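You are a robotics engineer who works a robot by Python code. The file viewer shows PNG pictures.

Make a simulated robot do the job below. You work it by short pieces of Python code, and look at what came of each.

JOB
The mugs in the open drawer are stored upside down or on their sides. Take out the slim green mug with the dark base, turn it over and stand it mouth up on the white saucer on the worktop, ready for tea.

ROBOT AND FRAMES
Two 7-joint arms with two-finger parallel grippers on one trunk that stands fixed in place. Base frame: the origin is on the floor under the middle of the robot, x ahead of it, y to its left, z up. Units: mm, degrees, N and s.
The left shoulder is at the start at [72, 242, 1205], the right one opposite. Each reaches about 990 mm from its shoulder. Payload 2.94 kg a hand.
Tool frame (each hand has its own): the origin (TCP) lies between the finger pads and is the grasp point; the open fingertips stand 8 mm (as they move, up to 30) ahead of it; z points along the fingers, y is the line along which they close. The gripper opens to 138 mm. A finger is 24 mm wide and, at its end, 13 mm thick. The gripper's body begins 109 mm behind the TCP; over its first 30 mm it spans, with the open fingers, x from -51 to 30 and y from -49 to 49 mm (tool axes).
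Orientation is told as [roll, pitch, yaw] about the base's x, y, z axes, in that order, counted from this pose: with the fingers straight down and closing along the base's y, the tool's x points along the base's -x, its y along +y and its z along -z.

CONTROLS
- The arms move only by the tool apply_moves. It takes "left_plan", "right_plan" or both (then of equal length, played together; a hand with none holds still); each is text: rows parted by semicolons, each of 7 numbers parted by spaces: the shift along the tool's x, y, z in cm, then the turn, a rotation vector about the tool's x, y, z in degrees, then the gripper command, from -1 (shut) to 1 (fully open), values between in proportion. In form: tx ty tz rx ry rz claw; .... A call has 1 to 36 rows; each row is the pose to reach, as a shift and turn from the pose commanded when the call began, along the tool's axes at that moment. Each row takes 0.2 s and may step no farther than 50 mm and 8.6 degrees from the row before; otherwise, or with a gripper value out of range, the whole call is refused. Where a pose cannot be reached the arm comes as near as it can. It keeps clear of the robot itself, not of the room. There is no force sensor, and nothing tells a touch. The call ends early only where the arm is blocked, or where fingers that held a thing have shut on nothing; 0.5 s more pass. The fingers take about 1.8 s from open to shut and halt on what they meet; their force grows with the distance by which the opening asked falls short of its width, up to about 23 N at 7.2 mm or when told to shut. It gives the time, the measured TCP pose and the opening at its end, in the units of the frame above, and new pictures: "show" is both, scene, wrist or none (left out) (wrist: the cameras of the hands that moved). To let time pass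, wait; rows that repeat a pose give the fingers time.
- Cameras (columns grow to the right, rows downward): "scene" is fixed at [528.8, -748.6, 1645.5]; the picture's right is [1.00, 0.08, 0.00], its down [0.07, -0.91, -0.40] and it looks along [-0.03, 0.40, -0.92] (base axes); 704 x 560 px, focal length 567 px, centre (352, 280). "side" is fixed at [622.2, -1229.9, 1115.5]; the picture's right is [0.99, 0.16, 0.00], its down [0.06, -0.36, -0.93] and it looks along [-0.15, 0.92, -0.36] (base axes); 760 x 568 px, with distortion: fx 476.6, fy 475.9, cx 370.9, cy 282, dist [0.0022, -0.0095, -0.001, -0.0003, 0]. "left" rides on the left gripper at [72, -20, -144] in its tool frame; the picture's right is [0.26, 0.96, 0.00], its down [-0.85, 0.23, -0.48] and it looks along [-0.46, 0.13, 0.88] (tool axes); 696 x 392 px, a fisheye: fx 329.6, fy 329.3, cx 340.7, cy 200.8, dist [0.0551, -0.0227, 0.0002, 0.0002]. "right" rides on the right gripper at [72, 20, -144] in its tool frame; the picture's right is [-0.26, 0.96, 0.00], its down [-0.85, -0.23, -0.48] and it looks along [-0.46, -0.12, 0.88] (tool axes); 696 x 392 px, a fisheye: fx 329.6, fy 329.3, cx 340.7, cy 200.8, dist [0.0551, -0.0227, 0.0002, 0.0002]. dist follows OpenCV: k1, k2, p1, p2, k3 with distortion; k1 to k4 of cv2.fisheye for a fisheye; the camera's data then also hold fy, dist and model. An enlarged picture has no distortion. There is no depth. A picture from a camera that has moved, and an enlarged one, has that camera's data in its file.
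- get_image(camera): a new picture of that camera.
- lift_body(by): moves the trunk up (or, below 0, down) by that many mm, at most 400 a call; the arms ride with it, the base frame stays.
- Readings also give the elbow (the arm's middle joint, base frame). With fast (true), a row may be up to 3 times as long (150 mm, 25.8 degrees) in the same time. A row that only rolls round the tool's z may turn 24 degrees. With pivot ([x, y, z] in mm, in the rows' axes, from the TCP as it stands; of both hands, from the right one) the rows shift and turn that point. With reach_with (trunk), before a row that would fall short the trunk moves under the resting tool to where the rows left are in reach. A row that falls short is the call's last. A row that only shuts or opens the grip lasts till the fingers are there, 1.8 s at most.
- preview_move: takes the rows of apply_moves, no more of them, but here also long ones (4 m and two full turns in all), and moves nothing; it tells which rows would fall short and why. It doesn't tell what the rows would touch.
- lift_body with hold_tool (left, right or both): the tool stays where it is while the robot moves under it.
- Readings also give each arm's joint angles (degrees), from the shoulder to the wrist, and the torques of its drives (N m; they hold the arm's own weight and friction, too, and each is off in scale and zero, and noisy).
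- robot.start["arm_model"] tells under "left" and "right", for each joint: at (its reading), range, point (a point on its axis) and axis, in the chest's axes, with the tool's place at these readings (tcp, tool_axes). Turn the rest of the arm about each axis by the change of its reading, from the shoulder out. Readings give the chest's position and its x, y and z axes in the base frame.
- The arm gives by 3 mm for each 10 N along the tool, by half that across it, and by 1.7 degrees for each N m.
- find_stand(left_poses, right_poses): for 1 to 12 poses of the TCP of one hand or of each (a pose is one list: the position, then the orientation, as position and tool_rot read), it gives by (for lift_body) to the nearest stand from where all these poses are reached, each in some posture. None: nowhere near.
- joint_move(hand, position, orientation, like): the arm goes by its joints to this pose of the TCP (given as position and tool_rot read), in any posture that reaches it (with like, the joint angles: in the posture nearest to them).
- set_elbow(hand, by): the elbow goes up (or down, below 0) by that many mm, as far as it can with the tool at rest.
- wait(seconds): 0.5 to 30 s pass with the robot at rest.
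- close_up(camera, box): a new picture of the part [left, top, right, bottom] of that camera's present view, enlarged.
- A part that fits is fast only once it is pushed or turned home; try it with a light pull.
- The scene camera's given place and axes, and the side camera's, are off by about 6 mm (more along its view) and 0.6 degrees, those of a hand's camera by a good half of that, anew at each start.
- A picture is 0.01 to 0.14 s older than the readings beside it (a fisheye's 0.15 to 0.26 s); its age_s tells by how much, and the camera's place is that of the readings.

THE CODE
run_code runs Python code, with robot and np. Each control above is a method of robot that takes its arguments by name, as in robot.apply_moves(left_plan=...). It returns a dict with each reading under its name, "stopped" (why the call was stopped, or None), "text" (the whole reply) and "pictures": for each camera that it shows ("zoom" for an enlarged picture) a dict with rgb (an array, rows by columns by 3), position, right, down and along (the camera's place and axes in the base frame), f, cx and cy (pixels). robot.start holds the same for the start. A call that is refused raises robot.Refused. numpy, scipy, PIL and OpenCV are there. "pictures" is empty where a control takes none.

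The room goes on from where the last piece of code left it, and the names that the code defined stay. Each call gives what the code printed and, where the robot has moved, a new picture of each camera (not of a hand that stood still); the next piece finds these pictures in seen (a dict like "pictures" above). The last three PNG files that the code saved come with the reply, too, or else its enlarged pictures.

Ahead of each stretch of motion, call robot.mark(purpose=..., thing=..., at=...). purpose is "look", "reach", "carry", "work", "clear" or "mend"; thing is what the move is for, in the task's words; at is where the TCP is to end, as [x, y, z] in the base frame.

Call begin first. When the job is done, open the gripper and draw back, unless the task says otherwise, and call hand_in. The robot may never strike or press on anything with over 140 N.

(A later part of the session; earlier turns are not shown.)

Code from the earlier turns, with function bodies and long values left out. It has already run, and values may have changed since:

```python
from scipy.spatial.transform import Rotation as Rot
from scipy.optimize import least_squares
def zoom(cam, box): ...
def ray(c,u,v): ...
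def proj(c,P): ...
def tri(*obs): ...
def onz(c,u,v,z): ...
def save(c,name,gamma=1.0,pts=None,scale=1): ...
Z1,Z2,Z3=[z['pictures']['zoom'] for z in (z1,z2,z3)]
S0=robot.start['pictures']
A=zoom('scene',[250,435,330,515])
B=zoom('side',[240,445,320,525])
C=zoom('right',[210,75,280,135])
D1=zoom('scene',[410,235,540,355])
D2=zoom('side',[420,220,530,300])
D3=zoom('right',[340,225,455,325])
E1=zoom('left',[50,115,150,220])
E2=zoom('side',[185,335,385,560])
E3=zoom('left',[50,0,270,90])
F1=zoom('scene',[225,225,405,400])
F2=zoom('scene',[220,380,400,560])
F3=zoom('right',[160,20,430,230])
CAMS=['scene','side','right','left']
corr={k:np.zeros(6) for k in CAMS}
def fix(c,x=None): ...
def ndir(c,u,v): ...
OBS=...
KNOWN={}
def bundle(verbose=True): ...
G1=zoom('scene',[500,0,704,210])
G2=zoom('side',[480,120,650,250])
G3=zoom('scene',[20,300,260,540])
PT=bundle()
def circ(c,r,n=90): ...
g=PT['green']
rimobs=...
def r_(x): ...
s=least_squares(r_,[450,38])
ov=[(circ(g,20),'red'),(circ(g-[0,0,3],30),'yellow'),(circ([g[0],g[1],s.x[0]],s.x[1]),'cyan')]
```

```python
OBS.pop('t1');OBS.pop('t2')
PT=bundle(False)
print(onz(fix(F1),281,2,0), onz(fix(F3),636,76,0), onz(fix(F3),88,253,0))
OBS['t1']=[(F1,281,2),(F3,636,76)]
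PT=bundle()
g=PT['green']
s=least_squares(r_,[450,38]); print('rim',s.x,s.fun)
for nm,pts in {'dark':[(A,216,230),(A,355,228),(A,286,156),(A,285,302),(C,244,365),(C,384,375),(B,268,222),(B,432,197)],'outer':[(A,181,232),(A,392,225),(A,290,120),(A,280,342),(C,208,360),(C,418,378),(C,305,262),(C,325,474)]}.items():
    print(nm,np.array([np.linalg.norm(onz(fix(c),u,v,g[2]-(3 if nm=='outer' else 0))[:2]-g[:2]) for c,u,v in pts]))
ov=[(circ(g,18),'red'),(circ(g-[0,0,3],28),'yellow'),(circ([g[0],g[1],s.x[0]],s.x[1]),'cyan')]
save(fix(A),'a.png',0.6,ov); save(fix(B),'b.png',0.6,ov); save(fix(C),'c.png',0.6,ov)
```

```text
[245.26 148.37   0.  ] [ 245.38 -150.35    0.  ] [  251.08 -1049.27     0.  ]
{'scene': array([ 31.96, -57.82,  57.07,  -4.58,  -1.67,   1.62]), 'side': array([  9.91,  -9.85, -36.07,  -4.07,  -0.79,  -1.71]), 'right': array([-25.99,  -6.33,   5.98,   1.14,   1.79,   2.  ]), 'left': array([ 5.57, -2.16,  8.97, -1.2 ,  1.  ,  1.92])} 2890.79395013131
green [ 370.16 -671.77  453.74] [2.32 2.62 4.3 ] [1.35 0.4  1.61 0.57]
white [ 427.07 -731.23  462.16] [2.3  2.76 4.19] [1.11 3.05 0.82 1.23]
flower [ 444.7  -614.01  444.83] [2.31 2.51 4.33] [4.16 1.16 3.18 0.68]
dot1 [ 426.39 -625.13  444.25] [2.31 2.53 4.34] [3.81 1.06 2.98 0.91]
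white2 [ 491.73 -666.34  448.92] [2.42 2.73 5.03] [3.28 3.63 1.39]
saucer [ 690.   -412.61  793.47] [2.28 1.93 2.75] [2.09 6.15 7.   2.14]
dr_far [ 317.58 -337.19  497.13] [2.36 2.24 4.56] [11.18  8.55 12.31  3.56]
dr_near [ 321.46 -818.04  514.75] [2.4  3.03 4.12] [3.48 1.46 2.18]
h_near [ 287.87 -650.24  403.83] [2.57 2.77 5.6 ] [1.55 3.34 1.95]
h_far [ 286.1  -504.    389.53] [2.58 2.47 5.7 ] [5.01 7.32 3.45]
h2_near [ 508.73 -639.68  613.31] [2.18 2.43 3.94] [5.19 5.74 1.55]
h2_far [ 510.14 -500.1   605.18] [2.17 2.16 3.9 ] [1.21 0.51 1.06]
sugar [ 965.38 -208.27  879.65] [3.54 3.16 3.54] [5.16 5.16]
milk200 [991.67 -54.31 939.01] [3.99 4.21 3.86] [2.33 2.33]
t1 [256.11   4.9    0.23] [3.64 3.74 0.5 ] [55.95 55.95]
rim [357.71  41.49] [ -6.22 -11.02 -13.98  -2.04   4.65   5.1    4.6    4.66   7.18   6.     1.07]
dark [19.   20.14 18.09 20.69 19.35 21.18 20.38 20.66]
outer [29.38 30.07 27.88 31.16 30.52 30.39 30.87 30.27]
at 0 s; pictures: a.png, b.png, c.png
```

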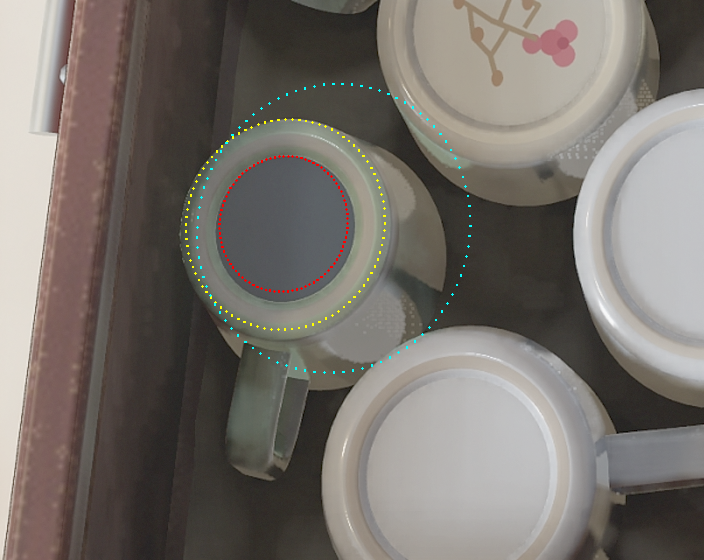

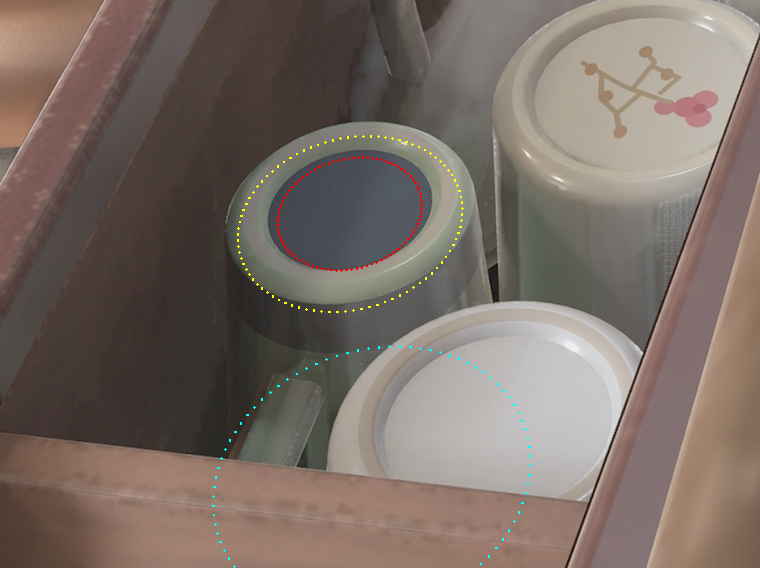

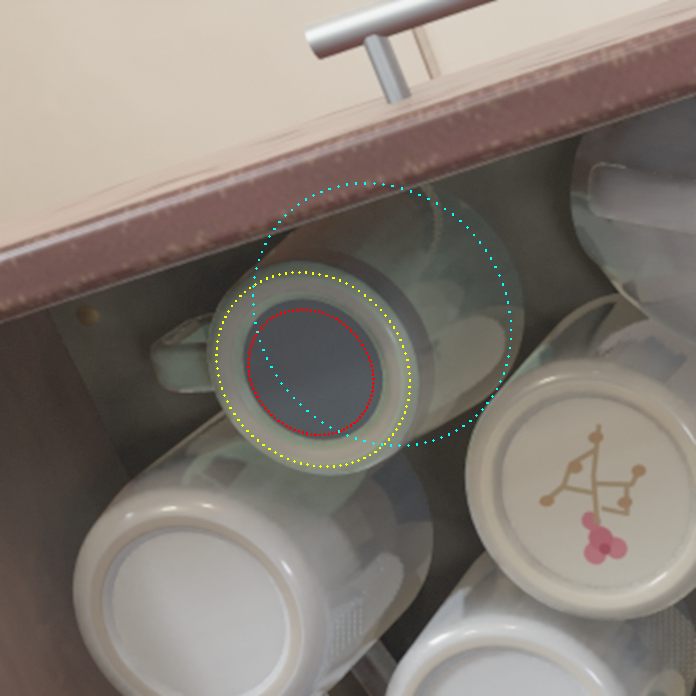

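```python
OBS.pop('t1'); KNOWN={}
PT=bundle(False)
TILES=[(G3,387,231),(G3,333,488),(G3,151.5,211),(G3,79.5,466),(F1,281,2),(F3,636,76),(F3,88,253),(Z3,478.5,41),(Z3,217.5,125),(E3,654,225)]
tl=[]
for c,u,v in TILES:
    p=onz(fix(c),u,v,0); ij=np.round((p[:2]-[248,-451])/299); print(p,ij); tl.append((c,u,v,ij))
def bundle(verbose=True):
    names=list(OBS)
    P0=np.array([tri(*OBS[n])[0] for n in names])
    pr=lambda c,u,v:(c,np.array([c['right'],c['down'],c['along']]).T,np.array(c['position']),ndir(c,u,v))
    pre=[[pr(*o) for o in OBS[n]] for n in names]
    pt=[(pr(c,u,v),ij) for c,u,v,ij in tl]
    sig={'scene':[3.5,3.5,6,.35,.35,.35],'side':[3.5,3.5,6,.35,.35,.35],'right':[2,2,3,.2,.2,.2],'left':[2,2,3,.2,.2,.2]}
    def res(x):
        cs={k:x[6*i:6*i+6] for i,k in enumerate(CAMS)}
        Rs={k:Rot.from_rotvec(np.radians(cs[k][3:])).as_matrix() for k in CAMS}
        P=x[28:].reshape(-1,3); r=[]
        def one(p,c,Rm,o,d):
            k=c['cam']; q=(Rm@Rs[k]).T@(p-o-Rm@cs[k][:3]); L=np.linalg.norm(q); q/=L
            return list((q-d)/np.hypot(1.2/c['f'],0.5/L))
        for k in CAMS: r+=list(cs[k]/np.array(sig[k]))
        for n,p,ob in zip(names,P,pre):
            for o in ob: r+=one(p,*o)
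            if n in KNOWN:
                v,s=KNOWN[n]; r+=list((p-np.array(v))/np.array(s))
        a=np.radians(x[26]); M=np.array([[np.cos(a),-np.sin(a)],[np.sin(a),np.cos(a)]])*x[27]
        for o,ij in pt: r+=one(np.r_[x[24:26]+M@ij,0],*o)
        return np.array(r)
    s=least_squares(res,np.r_[np.zeros(24),248,-451,0,299,P0.ravel()])
    for i,k in enumerate(CAMS): corr[k]=s.x[6*i:6*i+6]
    cov=np.linalg.inv(s.jac.T@s.jac); sd=np.sqrt(np.diag(cov))[28:].reshape(-1,3)
    PT={n:p for n,p in zip(names,s.x[28:].reshape(-1,3))}
    if verbose:
        print(corr, s.cost, s.x[24:28])
        for n,e in zip(names,sd): print(n,PT[n],e,tri(*[(fix(c),u,v) for c,u,v in OBS[n]])[1])
    return PT
PT=bundle()
g=PT['green']
s=least_squares(r_,[450,38]); print('rim',s.x,s.fun)
for nm,pts in {'dark':[(A,216,230),(A,355,228),(A,286,156),(A,285,302),(C,244,365),(C,384,375),(B,268,222),(B,432,197)],'outer':[(A,181,232),(A,392,225),(A,290,120),(A,280,342),(C,208,360),(C,418,378),(C,305,262),(C,325,474)]}.items():
    print(nm,np.array([np.linalg.norm(onz(fix(c),u,v,g[2]-(3 if nm=='outer' else 0))[:2]-g[:2]) for c,u,v in pts]))
ov=[(circ(g,18),'red'),(circ(g-[0,0,3],28),'yellow'),(circ([g[0],g[1],s.x[0]],s.x[1]),'cyan')]
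save(fix(A),'a.png',0.6,ov); save(fix(B),'b.png',0.6,ov); save(fix(C),'c.png',0.6,ov)
```

```text
[ -51.19 -452.94    0.  ] [-1. -0.]
[ -49.63 -751.38    0.  ] [-1. -1.]
[-351.93 -452.82    0.  ] [-2. -0.]
[-350.18 -752.79    0.  ] [-2. -1.]
[245.26 148.37   0.  ] [-0.  2.]
[ 245.38 -150.35    0.  ] [-0.  1.]
[  251.08 -1049.27     0.  ] [ 0. -2.]
[ 247.13 -449.22    0.  ] [-0.  0.]
[ 248.76 -749.84    0.  ] [ 0. -1.]
[ 246.86 -450.32    0.  ] [-0.  0.]
{'scene': array([-4.07, -1.66, -3.76,  0.23, -0.3 , -0.07]), 'side': array([ 1.88, -0.02,  2.97, -0.13, -0.01, -0.16]), 'right': array([-1.18, -1.12,  3.76,  0.13, -0.11,  0.04]), 'left': array([ 0.11,  1.93, -1.58, -0.03, -0.01, -0.05])} 11.366552515354547 [ 247.67 -450.01    0.3   299.66]
green [ 379.03 -658.26  545.37] [2.13 2.27 2.5 ] [0.15 0.06 0.28 0.21]
white [ 431.88 -714.38  549.83] [2.12 2.36 2.47] [0.83 0.73 0.09 0.87]
flower [ 446.55 -603.27  535.3 ] [2.13 2.22 2.56] [0.1  0.36 0.19 0.5 ]
dot1 [ 429.88 -613.88  535.46] [2.13 2.23 2.55] [0.43 0.36 0.09 0.74]
white2 [ 491.96 -651.07  539.07] [2.22 2.37 3.21] [0.42 1.   0.68]
saucer [ 679.18 -407.44  834.95] [2.1  1.82 2.14] [0.5  0.13 0.75 0.64]
dr_far [ 325.92 -347.01  597.93] [2.14 2.02 2.79] [0.13 0.18 0.38 0.38]
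dr_near [ 336.6  -798.42  599.17] [2.2  2.52 2.57] [0.74 0.39 0.63]
h_near [ 304.4  -636.3   512.66] [2.28 2.37 3.38] [0.35 0.37 0.64]
h_far [ 300.99 -500.81  510.27] [2.28 2.2  3.44] [0.46 1.1  0.72]
h2_near [ 507.15 -631.51  674.3 ] [2.04 2.19 2.74] [0.57 1.1  0.71]
h2_far [ 504.43 -496.05  672.31] [2.03 2.   2.75] [0.37 0.59 0.52]
sugar [ 970.23 -179.54  917.19] [3.34 3.2  3.23] [0.16 0.16]
milk200 [1008.01   -3.79  981.15] [3.96 4.4  3.61] [0.13 0.13]
rim [444.7   34.68] [-0.71 -0.26 -0.07 -0.52  0.08  0.11  1.11 -0.39  0.77  0.21 -0.34]
dark [18.45 18.44 18.44 18.55 18.45 18.67 18.17 18.51]
outer [28.17 27.96 28.05 28.27 28.94 26.91 27.19 28.45]
at 0 s; pictures: a.png, b.png, c.png
```

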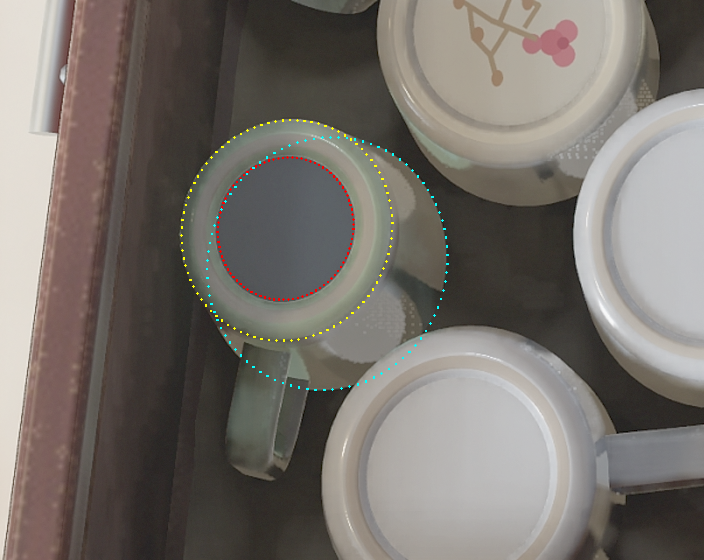

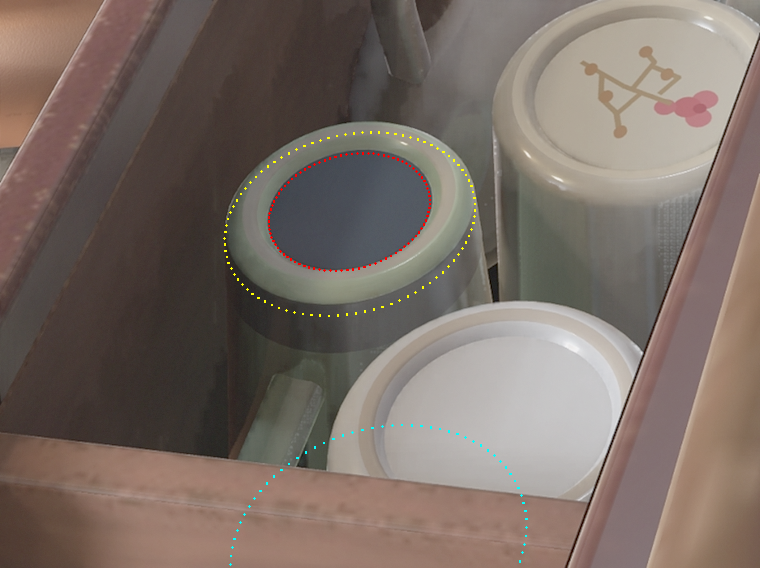

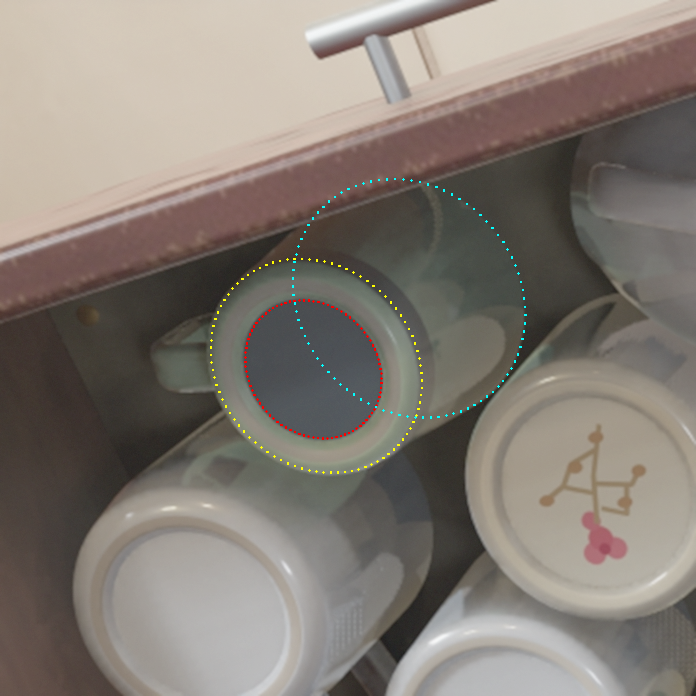

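```python
fA,fB,fC,fF2,fE3,fZ1,fZ2,fZ3=[fix(c) for c in (A,B,C,F2,E3,Z1,Z2,Z3)]
print('front top inner edge',onz(fF2,150,527,598.5),onz(fF2,210,0,598.5),'outer',onz(fF2,122,525,598.5),onz(fF2,188,0,598.5))
print('side wall',tri((fF2,163,461),(fix(E2),228,431)))
print('handle root top L',tri((fA,245,344),(fB,275,374)),'R',tri((fA,291,351),(fB,320,385)))
for z in (520,500,480): print('handle tip',z,onz(fA,257,479,z),onz(fC,151,362,z))
def fitc(c,pts,z):
    P=np.array([onz(c,u,v,z)[:2] for u,v in pts])
    s=least_squares(lambda x:np.linalg.norm(P-x[:2],axis=1)-x[2],np.r_[P.mean(0),30]); return s.x,np.abs(s.fun).max()
print('white',fitc(fF2,[(276,385),(338,316),(399,380),(335,447)],546))
print('cream',fitc(fF2,[(301,185),(362,123),(419,182),(358,243)],532))
print('lying handle',tri((fZ1,282,197),(fZ2,383,182),(fZ3,372,261)),tri((fZ1,263,250),(fZ2,338,285),(fZ3,310,251)))
print('lying bottom',onz(fZ1,285,284,490),onz(fZ1,250,262,490))
print('saucer rim', tri((fix(D1),348,282),(fix(D2),379,275),(fix(D3),335,348)))
print('saucer rim r',fitc(fix(D1),[(120,265),(328,70),(576,300),(370,494)],850),'well',fitc(fix(D1),[(247,285),(332,203),(432,297),(350,378)],835),fitc(fix(D1),[(237,285),(330,195),(444,297),(350,387)],835))
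H1=zoom('side',[240,0,340,120]);H2=zoom('side',[340,0,450,140]);H3=zoom('scene',[90,30,300,280])
save(H1,'a.png',0.6);save(H2,'b.png',0.6);save(H3,'c.png',0.6)
```

```text
front top inner edge [ 344.4  -797.33  598.5 ] [ 334.6  -509.35  598.5 ] outer [ 329.19 -797.64  598.5 ] [ 321.35 -510.46  598.5 ]
side wall (array([ 344.66, -764.34,  583.78]), array([0.93, 0.93]))
handle root top L (array([ 369.78, -686.58,  523.99]), array([0.43, 0.43])) R (array([ 381.46, -687.54,  523.76]), array([0.41, 0.41]))
handle tip 520 [ 376.68 -719.7   520.  ] [ 368.12 -709.93  520.  ]
handle tip 500 [ 374.06 -719.18  500.  ] [ 369.99 -718.3   500.  ]
handle tip 480 [ 371.44 -718.67  480.  ] [ 371.86 -726.67  480.  ]
white (array([ 432.12, -714.11,   35.72]), np.float64(0.14068086140451186))
cream (array([ 431.42, -599.3 ,   36.16]), np.float64(0.20554971473736572))
lying handle (array([ 372.91, -533.68,  538.85]), array([0.47, 0.3 , 0.31])) (array([ 359.93, -575.07,  511.03]), array([3.33, 2.64, 3.42]))
lying bottom [ 377.65 -594.18  490.  ] [ 346.62 -579.08  490.  ]
saucer rim (array([ 679.75, -407.38,  844.82]), array([1.36, 0.79, 1.07]))
saucer rim r (array([ 678.8 , -408.4 ,   74.26]), np.float64(0.3082974333088657)) well (array([ 679.09, -407.48,   30.88]), np.float64(0.3668769597860866)) (array([ 679.4 , -407.54,   34.21]), np.float64(0.05838513948003765))
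at 0 s; pictures: a.png, b.png, c.png
```

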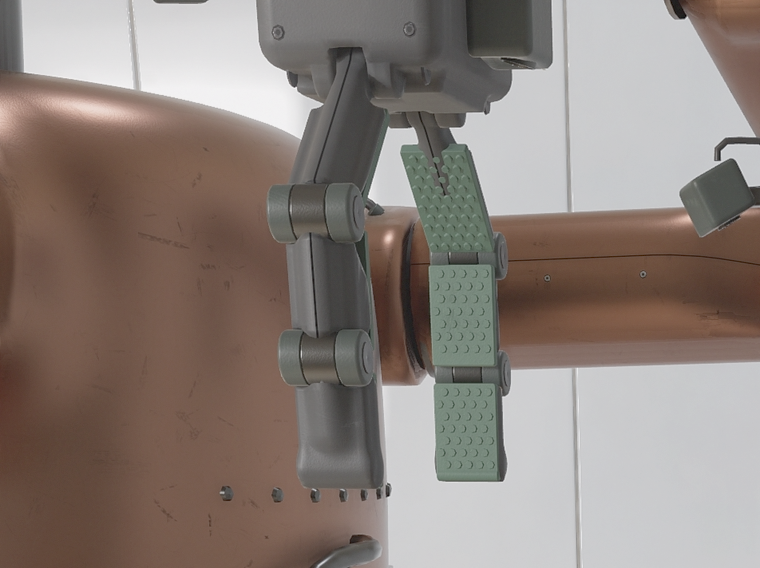

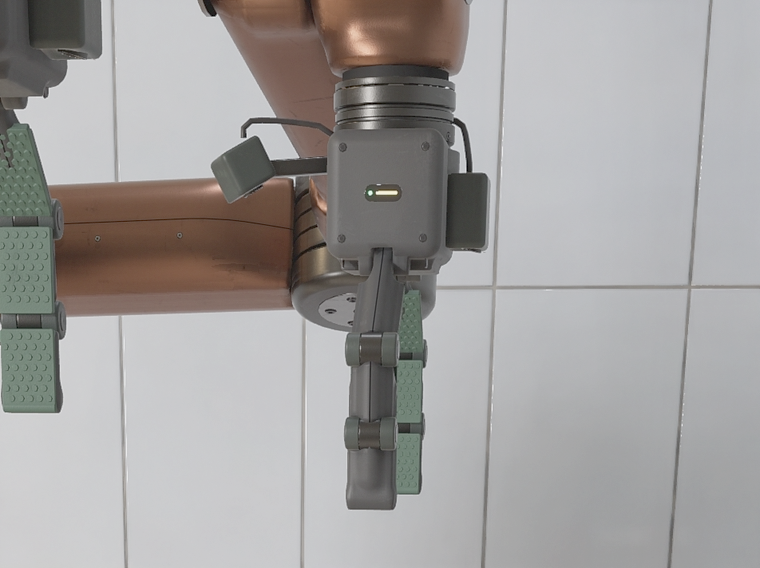

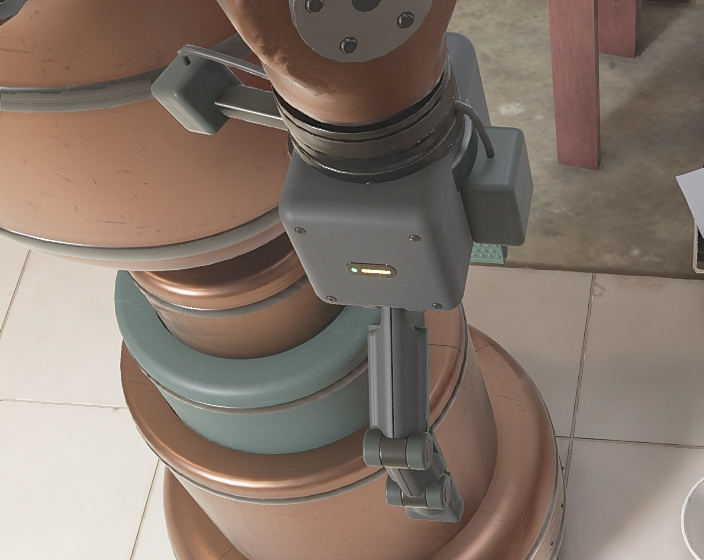

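```python
AM=robot.start['arm_model']
R0=np.diag([-1.,1,-1])
def Rrpy(r): return Rot.from_euler('xyz',r,degrees=True).as_matrix()@R0
def rpy(R): return Rot.from_matrix(R@R0.T).as_euler('xyz',degrees=True)
state=dict(robot.start)
def fk(h,q,st=None):
    st=st or state
    m=AM[h]; R=np.eye(3); t=np.zeros(3); pts=[]; axs=[]
    for i in range(7):
        p=np.array(m['point'][i]); a=np.array(m['axis'][i]); a=a/np.linalg.norm(a)
        pts.append(R@p+t); axs.append(R@a)
        Ri=Rot.from_rotvec(a*np.radians(q[i]-m['at'][i])).as_matrix()
        t=t+R@(p-Ri@p); R=R@Ri
    Cm=np.array(st['chest axes']).T; c=np.array(st['chest position'])
    return c+Cm@(R@np.array(m['tcp'])+t), Cm@R@np.array(m['tool_axes']).T, c+np.array(pts)@Cm.T, np.array(axs)@Cm.T
for h in ('left','right'):
    p,R,pts,_=fk(h,AM[h]['at']); print(p,rpy(R)); print(pts)
def ik(h,p,R,q0,w=0.02):
    rg=np.array(AM[h]['range']); q0=np.clip(q0,rg[:,0]+.01,rg[:,1]-.01)
    def r(q):
        P,Q,_,_=fk(h,q)
        return np.r_[P-p,4*np.degrees(Rot.from_matrix(Q@R.T).as_rotvec()),w*(q-q0),0.3*((q-rg.mean(1))/(np.ptp(rg,axis=1)/2))**5]
    s=least_squares(r,q0,bounds=(rg[:,0],rg[:,1])); return s.x,np.linalg.norm(s.fun[:6])
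def rows(p0,R_0,poses,grips):
    out=[]
    for (p,R),gv in zip(poses,grips):
        d=R_0.T@(np.array(p)-p0)/10; rv=np.degrees(Rot.from_matrix(R_0.T@R).as_rotvec())
        out.append(' '.join('%.3f'%x for x in np.r_[d,rv,gv]))
    return '; '.join(out)
def side_R(head,down):
    # tool z along heading, tilted down; camera underneath
    return Rrpy([0,-(90-down),head])
PL=np.array(state['left_position']);PR=np.array(state['right_position'])
for tilt in (25,30,35,40,45):
    for head in (-35,-47,-60):
        R=side_R(head,tilt); p=np.array([679,-407.5,900.])
        q,e=ik('left',p,R,np.array(AM['left']['at']))
        print(tilt,head,q,round(e,1),fk('left',q)[2][3])
print(robot.preview_move(left_plan=rows(PL,R0,[([679,-407.5,900],side_R(-50,35))],[1]))['text'])
print(robot.preview_move(right_plan=rows(PR,R0,[([377,-658,750],R0),([377,-658,550],R0)],[1,1])))
```

```text
[ 501.88  -92.86 1065.85] [ 0.01 -0.    0.01]
[[  49.18  175.2  1185.67]
 [  72.67  242.38 1205.56]
 [ 184.54  251.86 1204.26]
 [ 448.38  244.09 1211.44]
 [ 466.09  136.58 1248.3 ]
 [ 501.87  -92.96 1322.9 ]
 [ 501.94  -92.94 1267.91]]
[ 370.87 -421.15 1115.35] [-0.03  0.02 -0.02]
[[  49.12 -174.7  1185.66]
 [  61.87 -247.51 1188.42]
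 [  46.82 -341.33 1248.3 ]
 [  41.71 -558.78 1397.93]
 [ 146.05 -510.61 1402.77]
 [ 370.96 -421.05 1372.39]
 [ 370.93 -421.13 1317.31]]
25 -35 [ 86.16 -11.68 -97.86  48.29  10.78 -39.11  98.7 ] 0.0 [ 376.27   51.51 1092.89]
25 -47 [ 77.82  -7.92 -84.32  50.5    6.95 -27.99  77.95] 0.0 [ 380.22   84.31 1057.02]
25 -60 [ 75.57  -5.84 -77.15  51.61  28.05 -17.7   44.88] 0.0 [ 384.21   99.56 1049.65]
30 -35 [ 88.03 -12.05 -95.82  48.59  21.26 -39.73  89.86] 0.0 [ 376.47   45.94 1103.79]
30 -47 [ 82.27  -7.8  -86.65  51.59  20.78 -30.39  71.43] 0.0 [ 386.76   77.38 1080.93]
30 -60 [ 81.58  -5.16 -82.64  52.13  40.09 -20.47  43.08] 0.0 [ 394.85   93.01 1081.77]
35 -35 [ 90.49 -12.95 -94.53  47.48  32.44 -40.43  81.52] 0.0 [ 374.47   36.83 1116.85]
35 -47 [ 86.54  -8.43 -88.18  51.05  34.23 -32.39  64.45] 0.0 [ 388.83   66.5  1103.71]
35 -60 [ 86.3   -5.92 -84.81  51.02  53.31 -24.05  36.38] 0.0 [ 397.26   80.38 1107.26]
40 -35 [ 93.17 -14.63 -93.45  44.43  44.26 -41.26  72.67] 0.0 [ 368.6    23.62 1129.65]
40 -47 [ 90.3  -10.02 -88.51  48.46  47.52 -34.61  55.98] 0.0 [ 385.5    51.33 1122.87]
40 -60 [ 89.02  -8.24 -82.53  47.24  64.39 -29.7   26.29] 0.0 [ 391.6    62.45 1121.19]
45 -35 [ 95.85 -17.74 -92.11  38.17  56.91 -42.43  62.09] 0.0 [ 355.64    3.98 1139.9 ]
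45 -47 [ 93.29 -13.03 -86.98  42.8   60.09 -37.76  45.37] 0.0 [ 375.     30.33 1136.09]
45 -60 [ 91.36 -12.28 -78.39  39.7   72.8  -36.11  15.92] 0.1 [ 378.13   36.6  1131.13]
every row is in reach
{'stopped': None, 'text': 'every row is in reach', 'every row is in reach': '', 'pictures': {}}
at 0 s; pictures: scene, side
```

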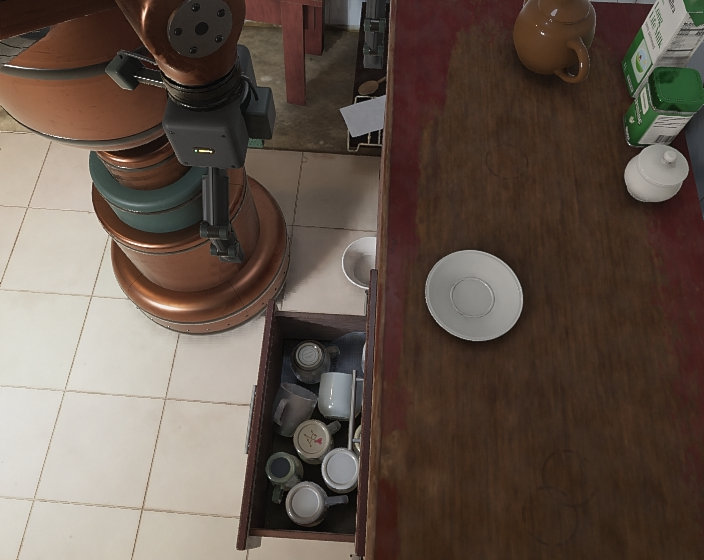

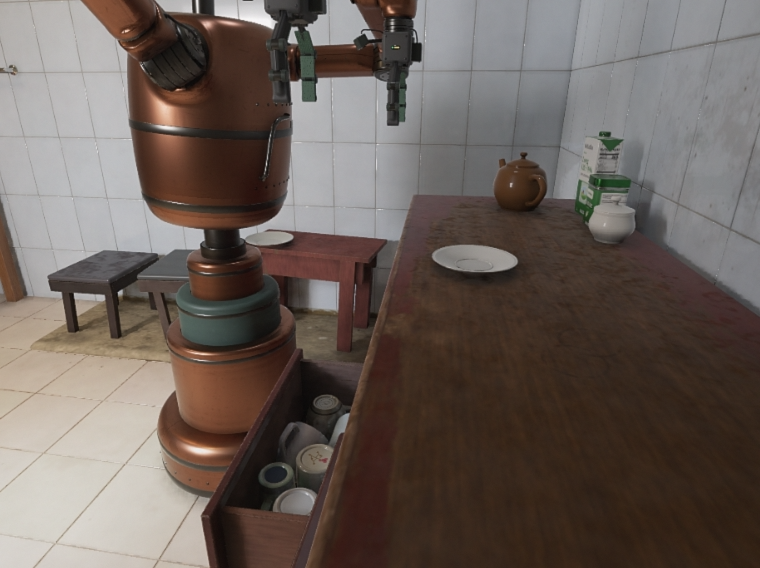

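```python
from scipy.spatial.transform import Slerp
def slerp(Ra,Rb,t): return Rot.from_rotvec(t*Rot.from_matrix(Rb@Ra.T).as_rotvec()).as_matrix()@Ra
def hand_over(Bh,psi,e,tilt,hL=66):
    RR=Rrpy([90+e,0,psi-90]); a=RR[:,2]
    RL=side_R(psi-180,-(90-tilt-e))
    return np.array(Bh)-6*a,RR,np.array(Bh)+hL*a,RL
qpick,e_=ik('right',np.array([377,-658,553.]),R0,np.array(AM['right']['at'])); print(qpick,e_,fk('right',qpick)[2][3])
qlift,e_=ik('right',np.array([377,-658,760.]),R0,qpick); print(qlift)
for Bh,psi,e,tilt in [((480,-280,1050),100,30,40),((480,-280,1050),90,25,40),((500,-200,1080),90,25,40),((520,-250,1100),100,35,35),((560,-250,1100),100,30,40),((560,-150,1100),90,30,40),((600,-250,1100),100,30,40),((450,-300,1000),105,35,35)]:
    pR,RR,pL,RL=hand_over(Bh,psi,e,tilt)
    q=qlift
    for t in np.linspace(0,1,7)[1:]:
        q,er=ik('right',np.array([377,-658,760.])*(1-t)+t*pR,slerp(R0,RR,t),q)
    ql=np.array(AM['left']['at'])
    for t in np.linspace(0,1,7)[1:]:
        ql,el=ik('left',PL*(1-t)+t*pL,slerp(R0,RL,t),ql)
    print(Bh,psi,e,tilt,'\n R',q,round(er,1),fk('right',q)[2][[3,5]].ravel(),'\n L',ql,round(el,1),fk('left',ql)[2][[3,5]].ravel())
    pre=pL-110*RL[:,2]
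    r=robot.preview_move(right_plan=rows(PR,R0,[([377,-658,750],R0),([377,-658,553],R0),([377,-658,750],R0),(pR,RR),(pR,RR)],[0,0,0,0,0]),
       left_plan=rows(PL,R0,[(PL,R0),(PL,R0),(PL,R0),(pre,RL),(pL,RL)],[.5]*5))
    print(' ',r['text'])
save(S0['scene'],'a.png',scale=0.3)
```

```text
[ 13.84  71.88 -50.84  78.16  76.66 -46.88   7.15] 0.010975580302707802 [ 119.62 -593.27 1051.57]
[ 12.75 100.44 -45.76 104.02  92.14 -50.8   12.01]
(480, -280, 1050) 100 30 40 
 R [ 17.3   43.52   4.98  84.06 164.   -95.26  15.9 ] 0.0 [ 164.96 -500.98  930.34  519.56 -504.3   918.46] 
 L [ 36.35  17.65 -57.02 106.76 -10.84   8.15  49.82] 0.0 [274.65 311.43 885.19 428.01  14.15 995.11]
  every row is in reach
(480, -280, 1050) 90 25 40 
 R [ 11.04  49.77   4.84  92.31 164.   -83.65   9.36] 0.0 [ 125.69 -532.63  950.72  480.02 -518.36  938.81] 
 L [ 43.64  20.91 -61.69  99.24   6.98  24.71  41.24] 0.0 [313.63 321.09 918.6  479.87  12.79 969.29]
  every row is in reach
(500, -200, 1080) 90 25 40 
 R [ 16.48  50.07  -2.99  99.99 164.   -70.53   8.01] 0.0 [ 156.93 -527.98  956.49  500.02 -438.36  968.8 ] 
 L [ 46.46  34.44 -61.68 107.24  17.6   27.58  39.16] 0.0 [323.68 398.93 963.99 499.87  92.79 999.29]
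  every row is in reach
(520, -250, 1100) 100 35 35 
 R [ 23.41  39.35   5.21  84.2  164.   -89.24  19.72] 0.0 [ 203.64 -475.65  925.6   557.42 -462.16  949.11] 
 L [ 44.39  23.73 -54.75 109.55   2.36   5.86  47.01] 0.0 [ 320.19  338.76  930.3   468.54   41.1  1049.96]
  every row is in reach
(560, -250, 1100) 100 30 40 
 R [ 31.43  43.82  -1.53  75.14 164.   -91.64  16.73] 0.0 [ 245.   -486.99  964.3   599.56 -474.3   968.46] 
 L [ 47.98  24.72 -55.06 103.57   8.6   10.66  44.13] 0.0 [ 337.76  339.32  948.84  508.     44.15 1045.11]
  every row is in reach
(560, -150, 1100) 90 30 40 
 R [ 27.35  43.78  -9.6   92.41 164.   -67.32   6.18] 0.0 [ 223.28 -487.84  949.    560.02 -377.76  968.45] 
 L [ 60.58  46.72 -70.48 104.8   32.53  34.41  37.77] 0.0 [ 361.47  443.93 1066.66  559.86  148.71 1045.11]
  every row is in reach
(600, -250, 1100) 100 30 40 
 R [ 39.12  43.22  -5.74  63.95 164.   -95.52  14.78] 0.0 [ 285.24 -473.08  987.06  639.56 -474.3   968.46] 
 L [ 52.62  25.3  -56.38  96.87  14.54  15.44  42.09] 0.0 [ 358.6   335.08  972.43  548.     44.15 1045.11]
  every row is in reach
(450, -300, 1000) 105 35 35 
 R [  15.6    37.82    6.99   76.55  164.   -107.27   17.45] 0.0 [ 156.79 -474.76  903.86  505.77 -508.09  849.1 ] 
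 L [ 24.47   8.79 -55.84 102.84 -33.05   9.37  57.06] 0.0 [198.91 267.86 838.88 373.38 -14.49 949.96]
  every row is in reach
at 0 s; pictures: scene, side, a.png
```

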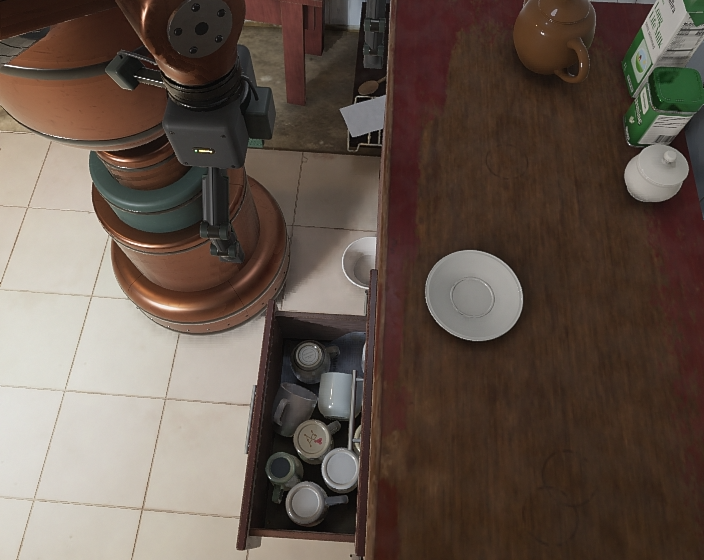

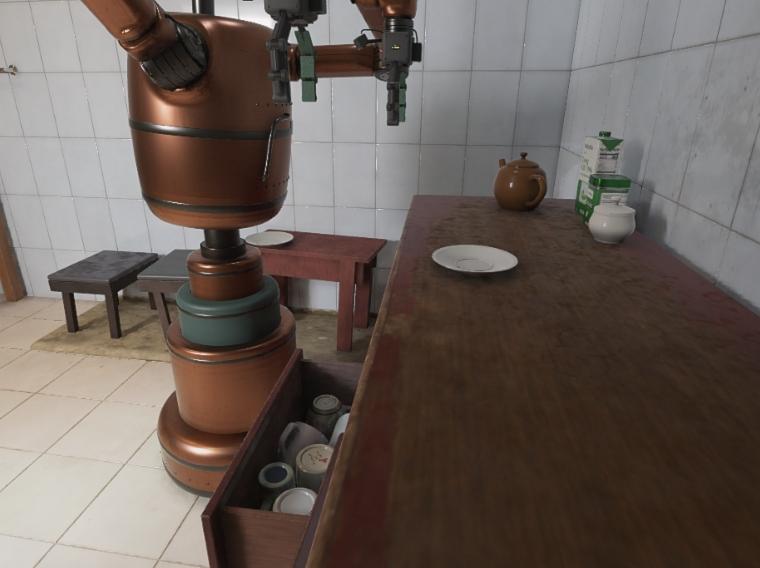

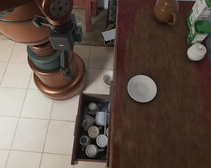

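```python
CMD={'left':[PL.copy(),R0.copy(),1.0],'right':[PR.copy(),R0.copy(),1.0]}
def claw(w): return w/69.-1
def ease(n,ramp=0.3):
    t=(np.arange(200)+.5)/200; v=np.minimum(1,np.minimum(t,1-t)/ramp); v=np.sin(v*np.pi/2)
    s=np.r_[0,np.cumsum(v)]/v.sum(); return np.interp(np.arange(1,n+1)/n,np.linspace(0,1,201),s)
def bez(P,s):
    P=np.array(P,float); from math import comb
    t=np.linspace(0,1,400)[:,None]; n=len(P)-1
    X=sum(comb(n,i)*(1-t)**(n-i)*t**i*P[i] for i in range(n+1))
    L=np.r_[0,np.cumsum(np.linalg.norm(np.diff(X,axis=0),axis=1))]; L/=L[-1]
    return np.c_[[np.interp(s,L,X[:,k]) for k in range(3)]].T
def plans(tr):
    kw={}
    for h,T in tr.items():
        p0,R_0,_=CMD[h]
        ps=[p0]+[t[0] for t in T]; Rs=[R_0]+[t[1] for t in T]
        dm=max(np.linalg.norm(np.array(a)-b) for a,b in zip(ps[1:],ps)); am=max(np.degrees(Rot.from_matrix(a@b.T).magnitude()) for a,b in zip(Rs[1:],Rs))
        print(h,len(T),'rows, max step %.1f mm %.1f deg'%(dm,am))
        kw[h+'_plan']=rows(p0,R_0,[(t[0],t[1]) for t in T],[t[2] for t in T])
    return kw
def prev(**tr): 
    t=robot.preview_move(**plans(tr))['text']; print(t); return t
def go(**tr):
    r=robot.apply_moves(**plans(tr))
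    for h,T in tr.items(): CMD[h]=[np.array(T[-1][0],float),T[-1][1],T[-1][2]]
    state.update({k:v for k,v in r.items() if k!='pictures'}); print(r['text']); return r
s=ease(16); tgt=np.array([377,-658.3,625])
P=bez([PR,[373,-590,960],[377,-658.3,820],tgt],s)
T=[(p,R0,1+(claw(73)-1)*min(1,si/0.8)) for p,si in zip(P,s)]
if 'every row' in prev(right=T):
    robot.mark(purpose='reach',thing='slim green mug with the dark base',at=[377,-658,553])
    r=go(right=T)
```

```text
right 16 rows, max step 45.0 mm 0.0 deg
every row is in reach
right 16 rows, max step 45.0 mm 0.0 deg
time_s: 3.8
left_position: [502.6, -92.9, 1066.1]
left_tool_rot: [0.0, 0.0, 0.0]
left_grip_width: 137.9
left_joint angles: [92.3, 23.0, -53.9, 101.9, 93.3, -108.5, 97.5]
left_joint torques: [23.29, 5.88, 11.66, 0.93, -1.06, -0.13, -0.19]
left_elbow: [446.7, 246.1, 1210.4]
right_position: [376.0, -657.5, 625.5]
right_tool_rot: [0.0, 0.0, 0.1]
right_grip_width: 73.3
right_joint angles: [16.6, 83.9, -55.6, 90.5, 81.6, -46.0, 12.1]
right_joint torques: [9.93, 24.41, 8.75, -0.4, -0.84, 0.06, 0.01]
right_elbow: [116.5, -613.4, 1126.9]
right joints allow a turn about the tool's z of: [160.0, -180.0]
trunk travel left (down, up): [-358.0, 376.0]
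chest position: [29.5, -0.3, 1187.1]
chest axes: [[0.9968, 0.0, -0.0804], [0.0, 1.0, 0.0005], [0.0804, -0.0005, 0.9968]]
at 4 s; pictures: scene, right, side
```

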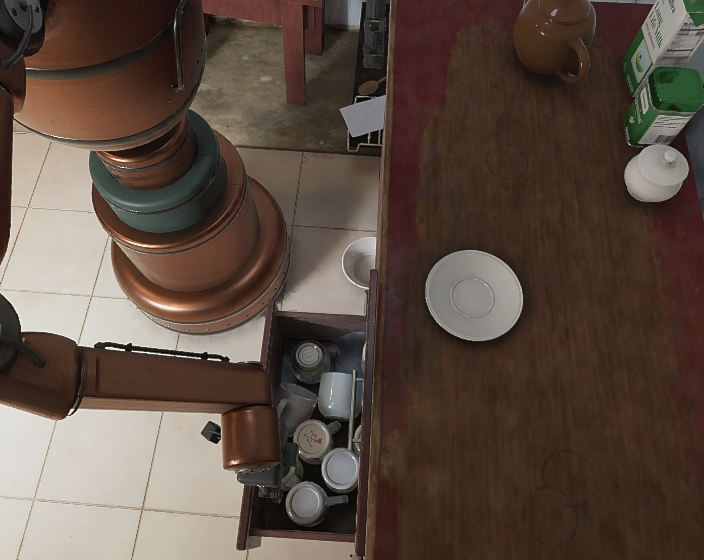

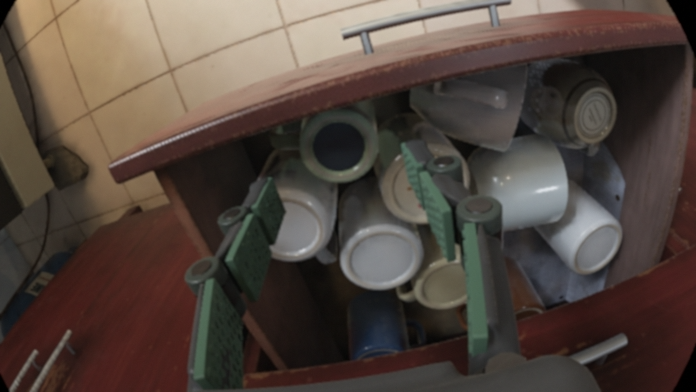

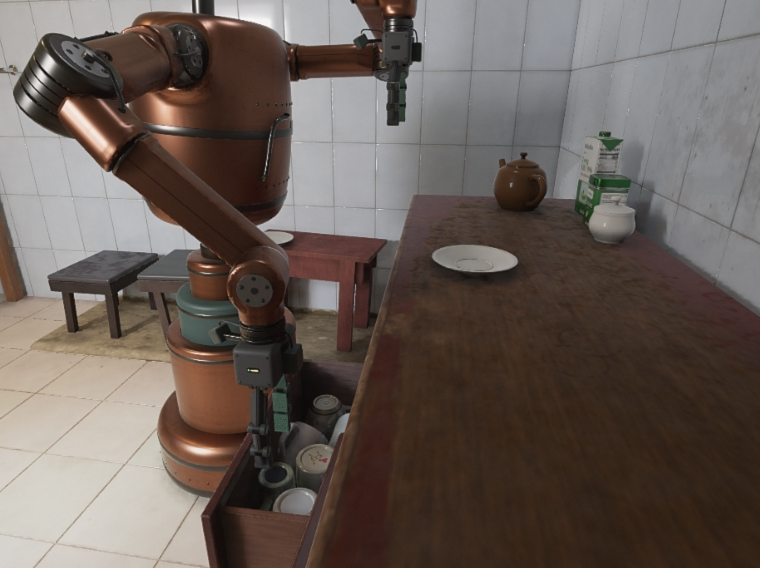

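```python
def zoom(cam, box):
    c=robot.close_up(camera=cam, box=box)['pictures']['zoom']; c['cam']=cam; return c
I1=zoom('right',[235,70,465,300]); I2=zoom('side',[225,380,325,510]); I3=zoom('right',[260,85,390,195])
tcp=np.array(state['right_position'])
def padpts(tcp,R,w,ahead):
    pts=[]
    for sy in (-1,1):
        for x in np.linspace(-12,12,9): pts.append([x,sy*w/2,ahead])
        for z in np.linspace(ahead-30,ahead,7): pts+= [[-12,sy*w/2,z],[12,sy*w/2,z]]
    return tcp+np.array(pts)@R.T
ov=[(circ(g,18.4),'red'),(padpts(tcp,R0,73.3,27),'yellow')]
save(fix(I1),'a.png',0.6,ov);save(fix(I2),'b.png',0.6,ov);save(fix(I3),'c.png',0.5,ov)
```

```text
at 4 s; pictures: a.png, b.png, c.png
```

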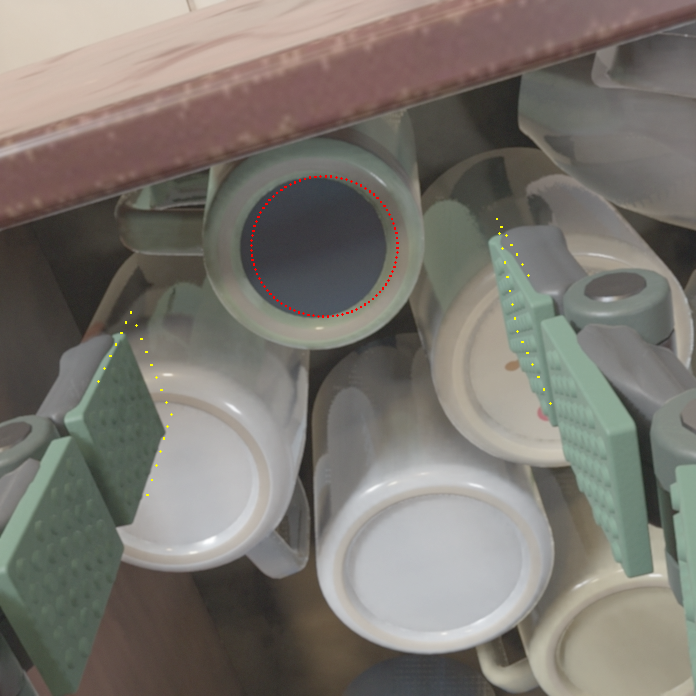

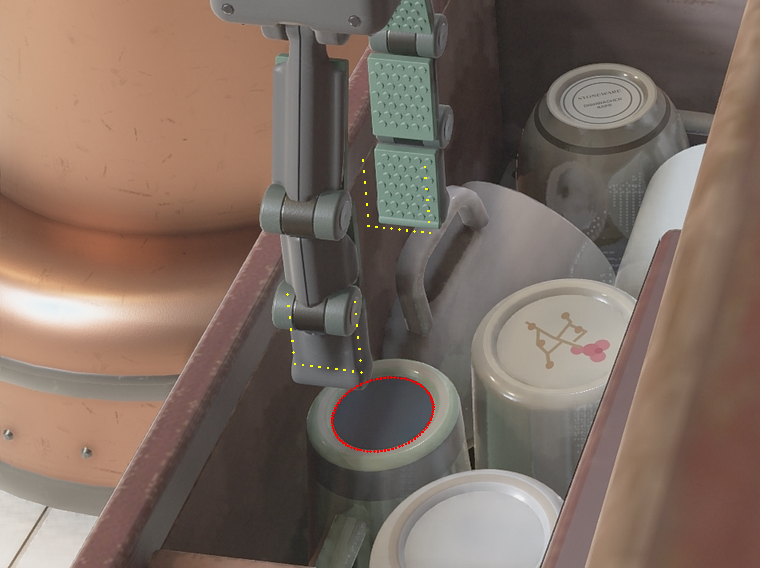

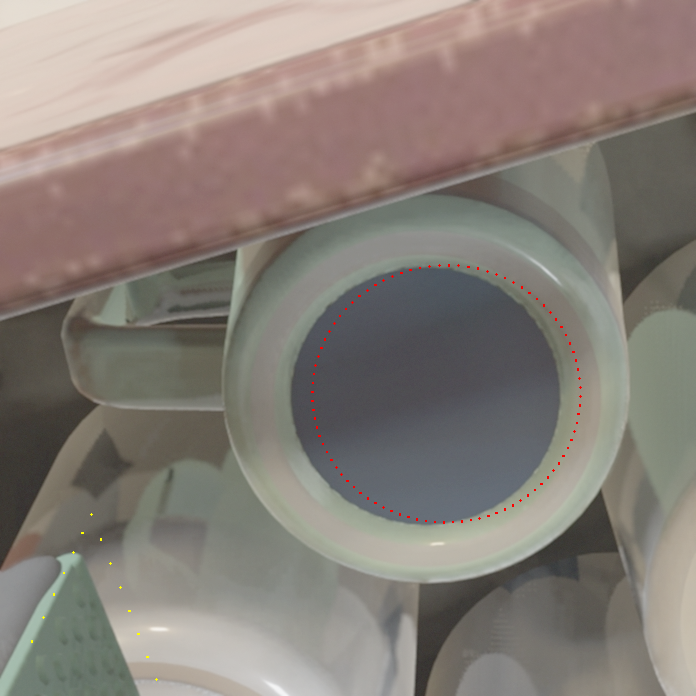

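```python
J1=zoom('right',[225,165,315,255]); J2=zoom('right',[380,130,470,220]); J3=zoom('side',[250,385,305,440])
print(J1['position'], J1['position']-tcp)
save(J1,'a.png',0.7);save(J2,'b.png',0.7);save(J3,'c.png',0.7)
```

```text
[ 304.8 -638.   770.4] [-71.2  19.5 144.9]
at 4 s; pictures: a.png, b.png, c.png
```

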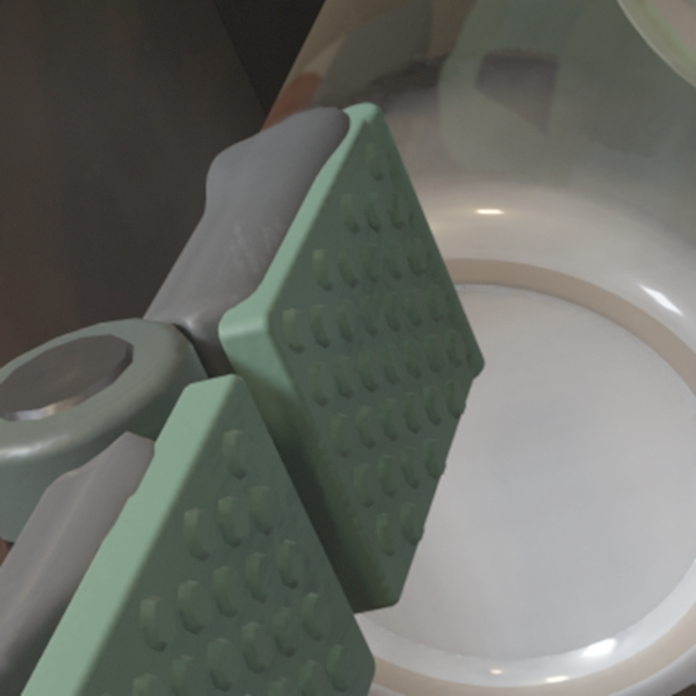

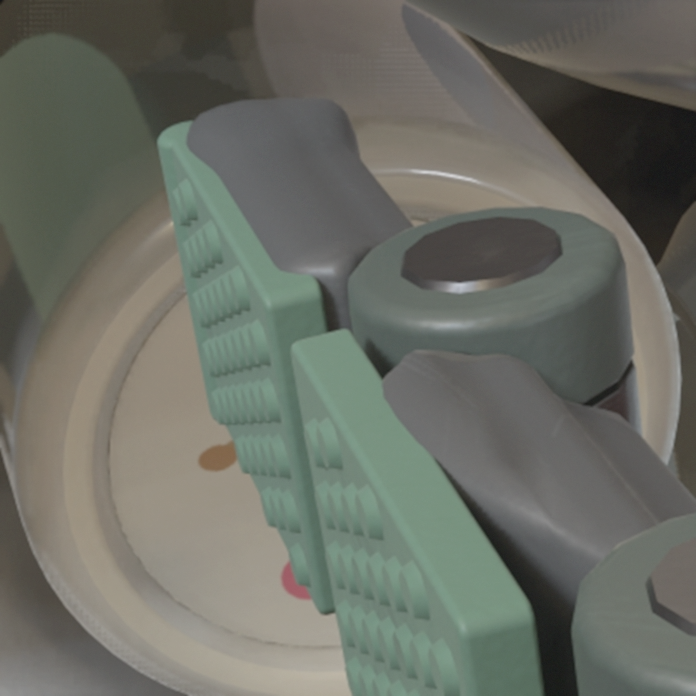

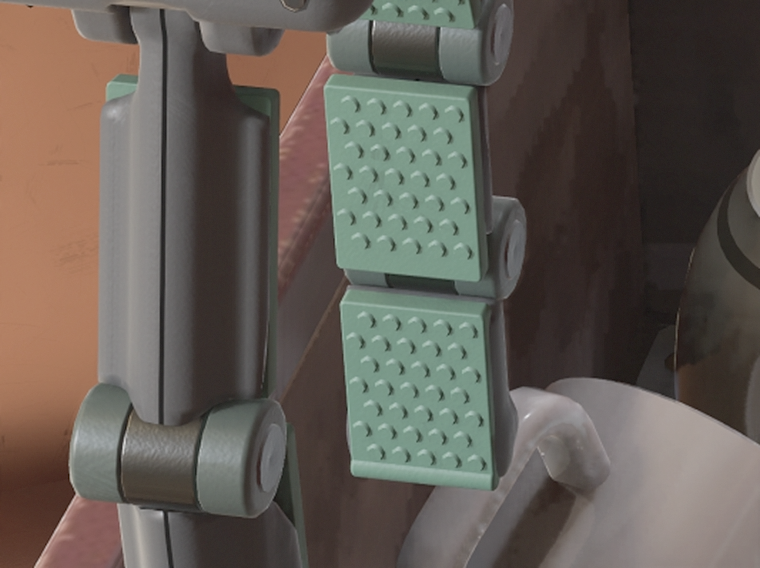

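```python
K1=zoom('left',[115,120,245,250]); K2=zoom('left',[430,190,570,330]); K3=zoom('side',[370,70,425,130])
print(K1['position'], K1['position']-np.array(state['left_position']))
save(K1,'a.png',0.7);save(K2,'b.png',0.7);save(K3,'c.png',0.7)
```

```text
[ 430.4 -114.6 1210.1] [-72.2 -21.7 144. ]
at 4 s; pictures: a.png, b.png, c.png
```

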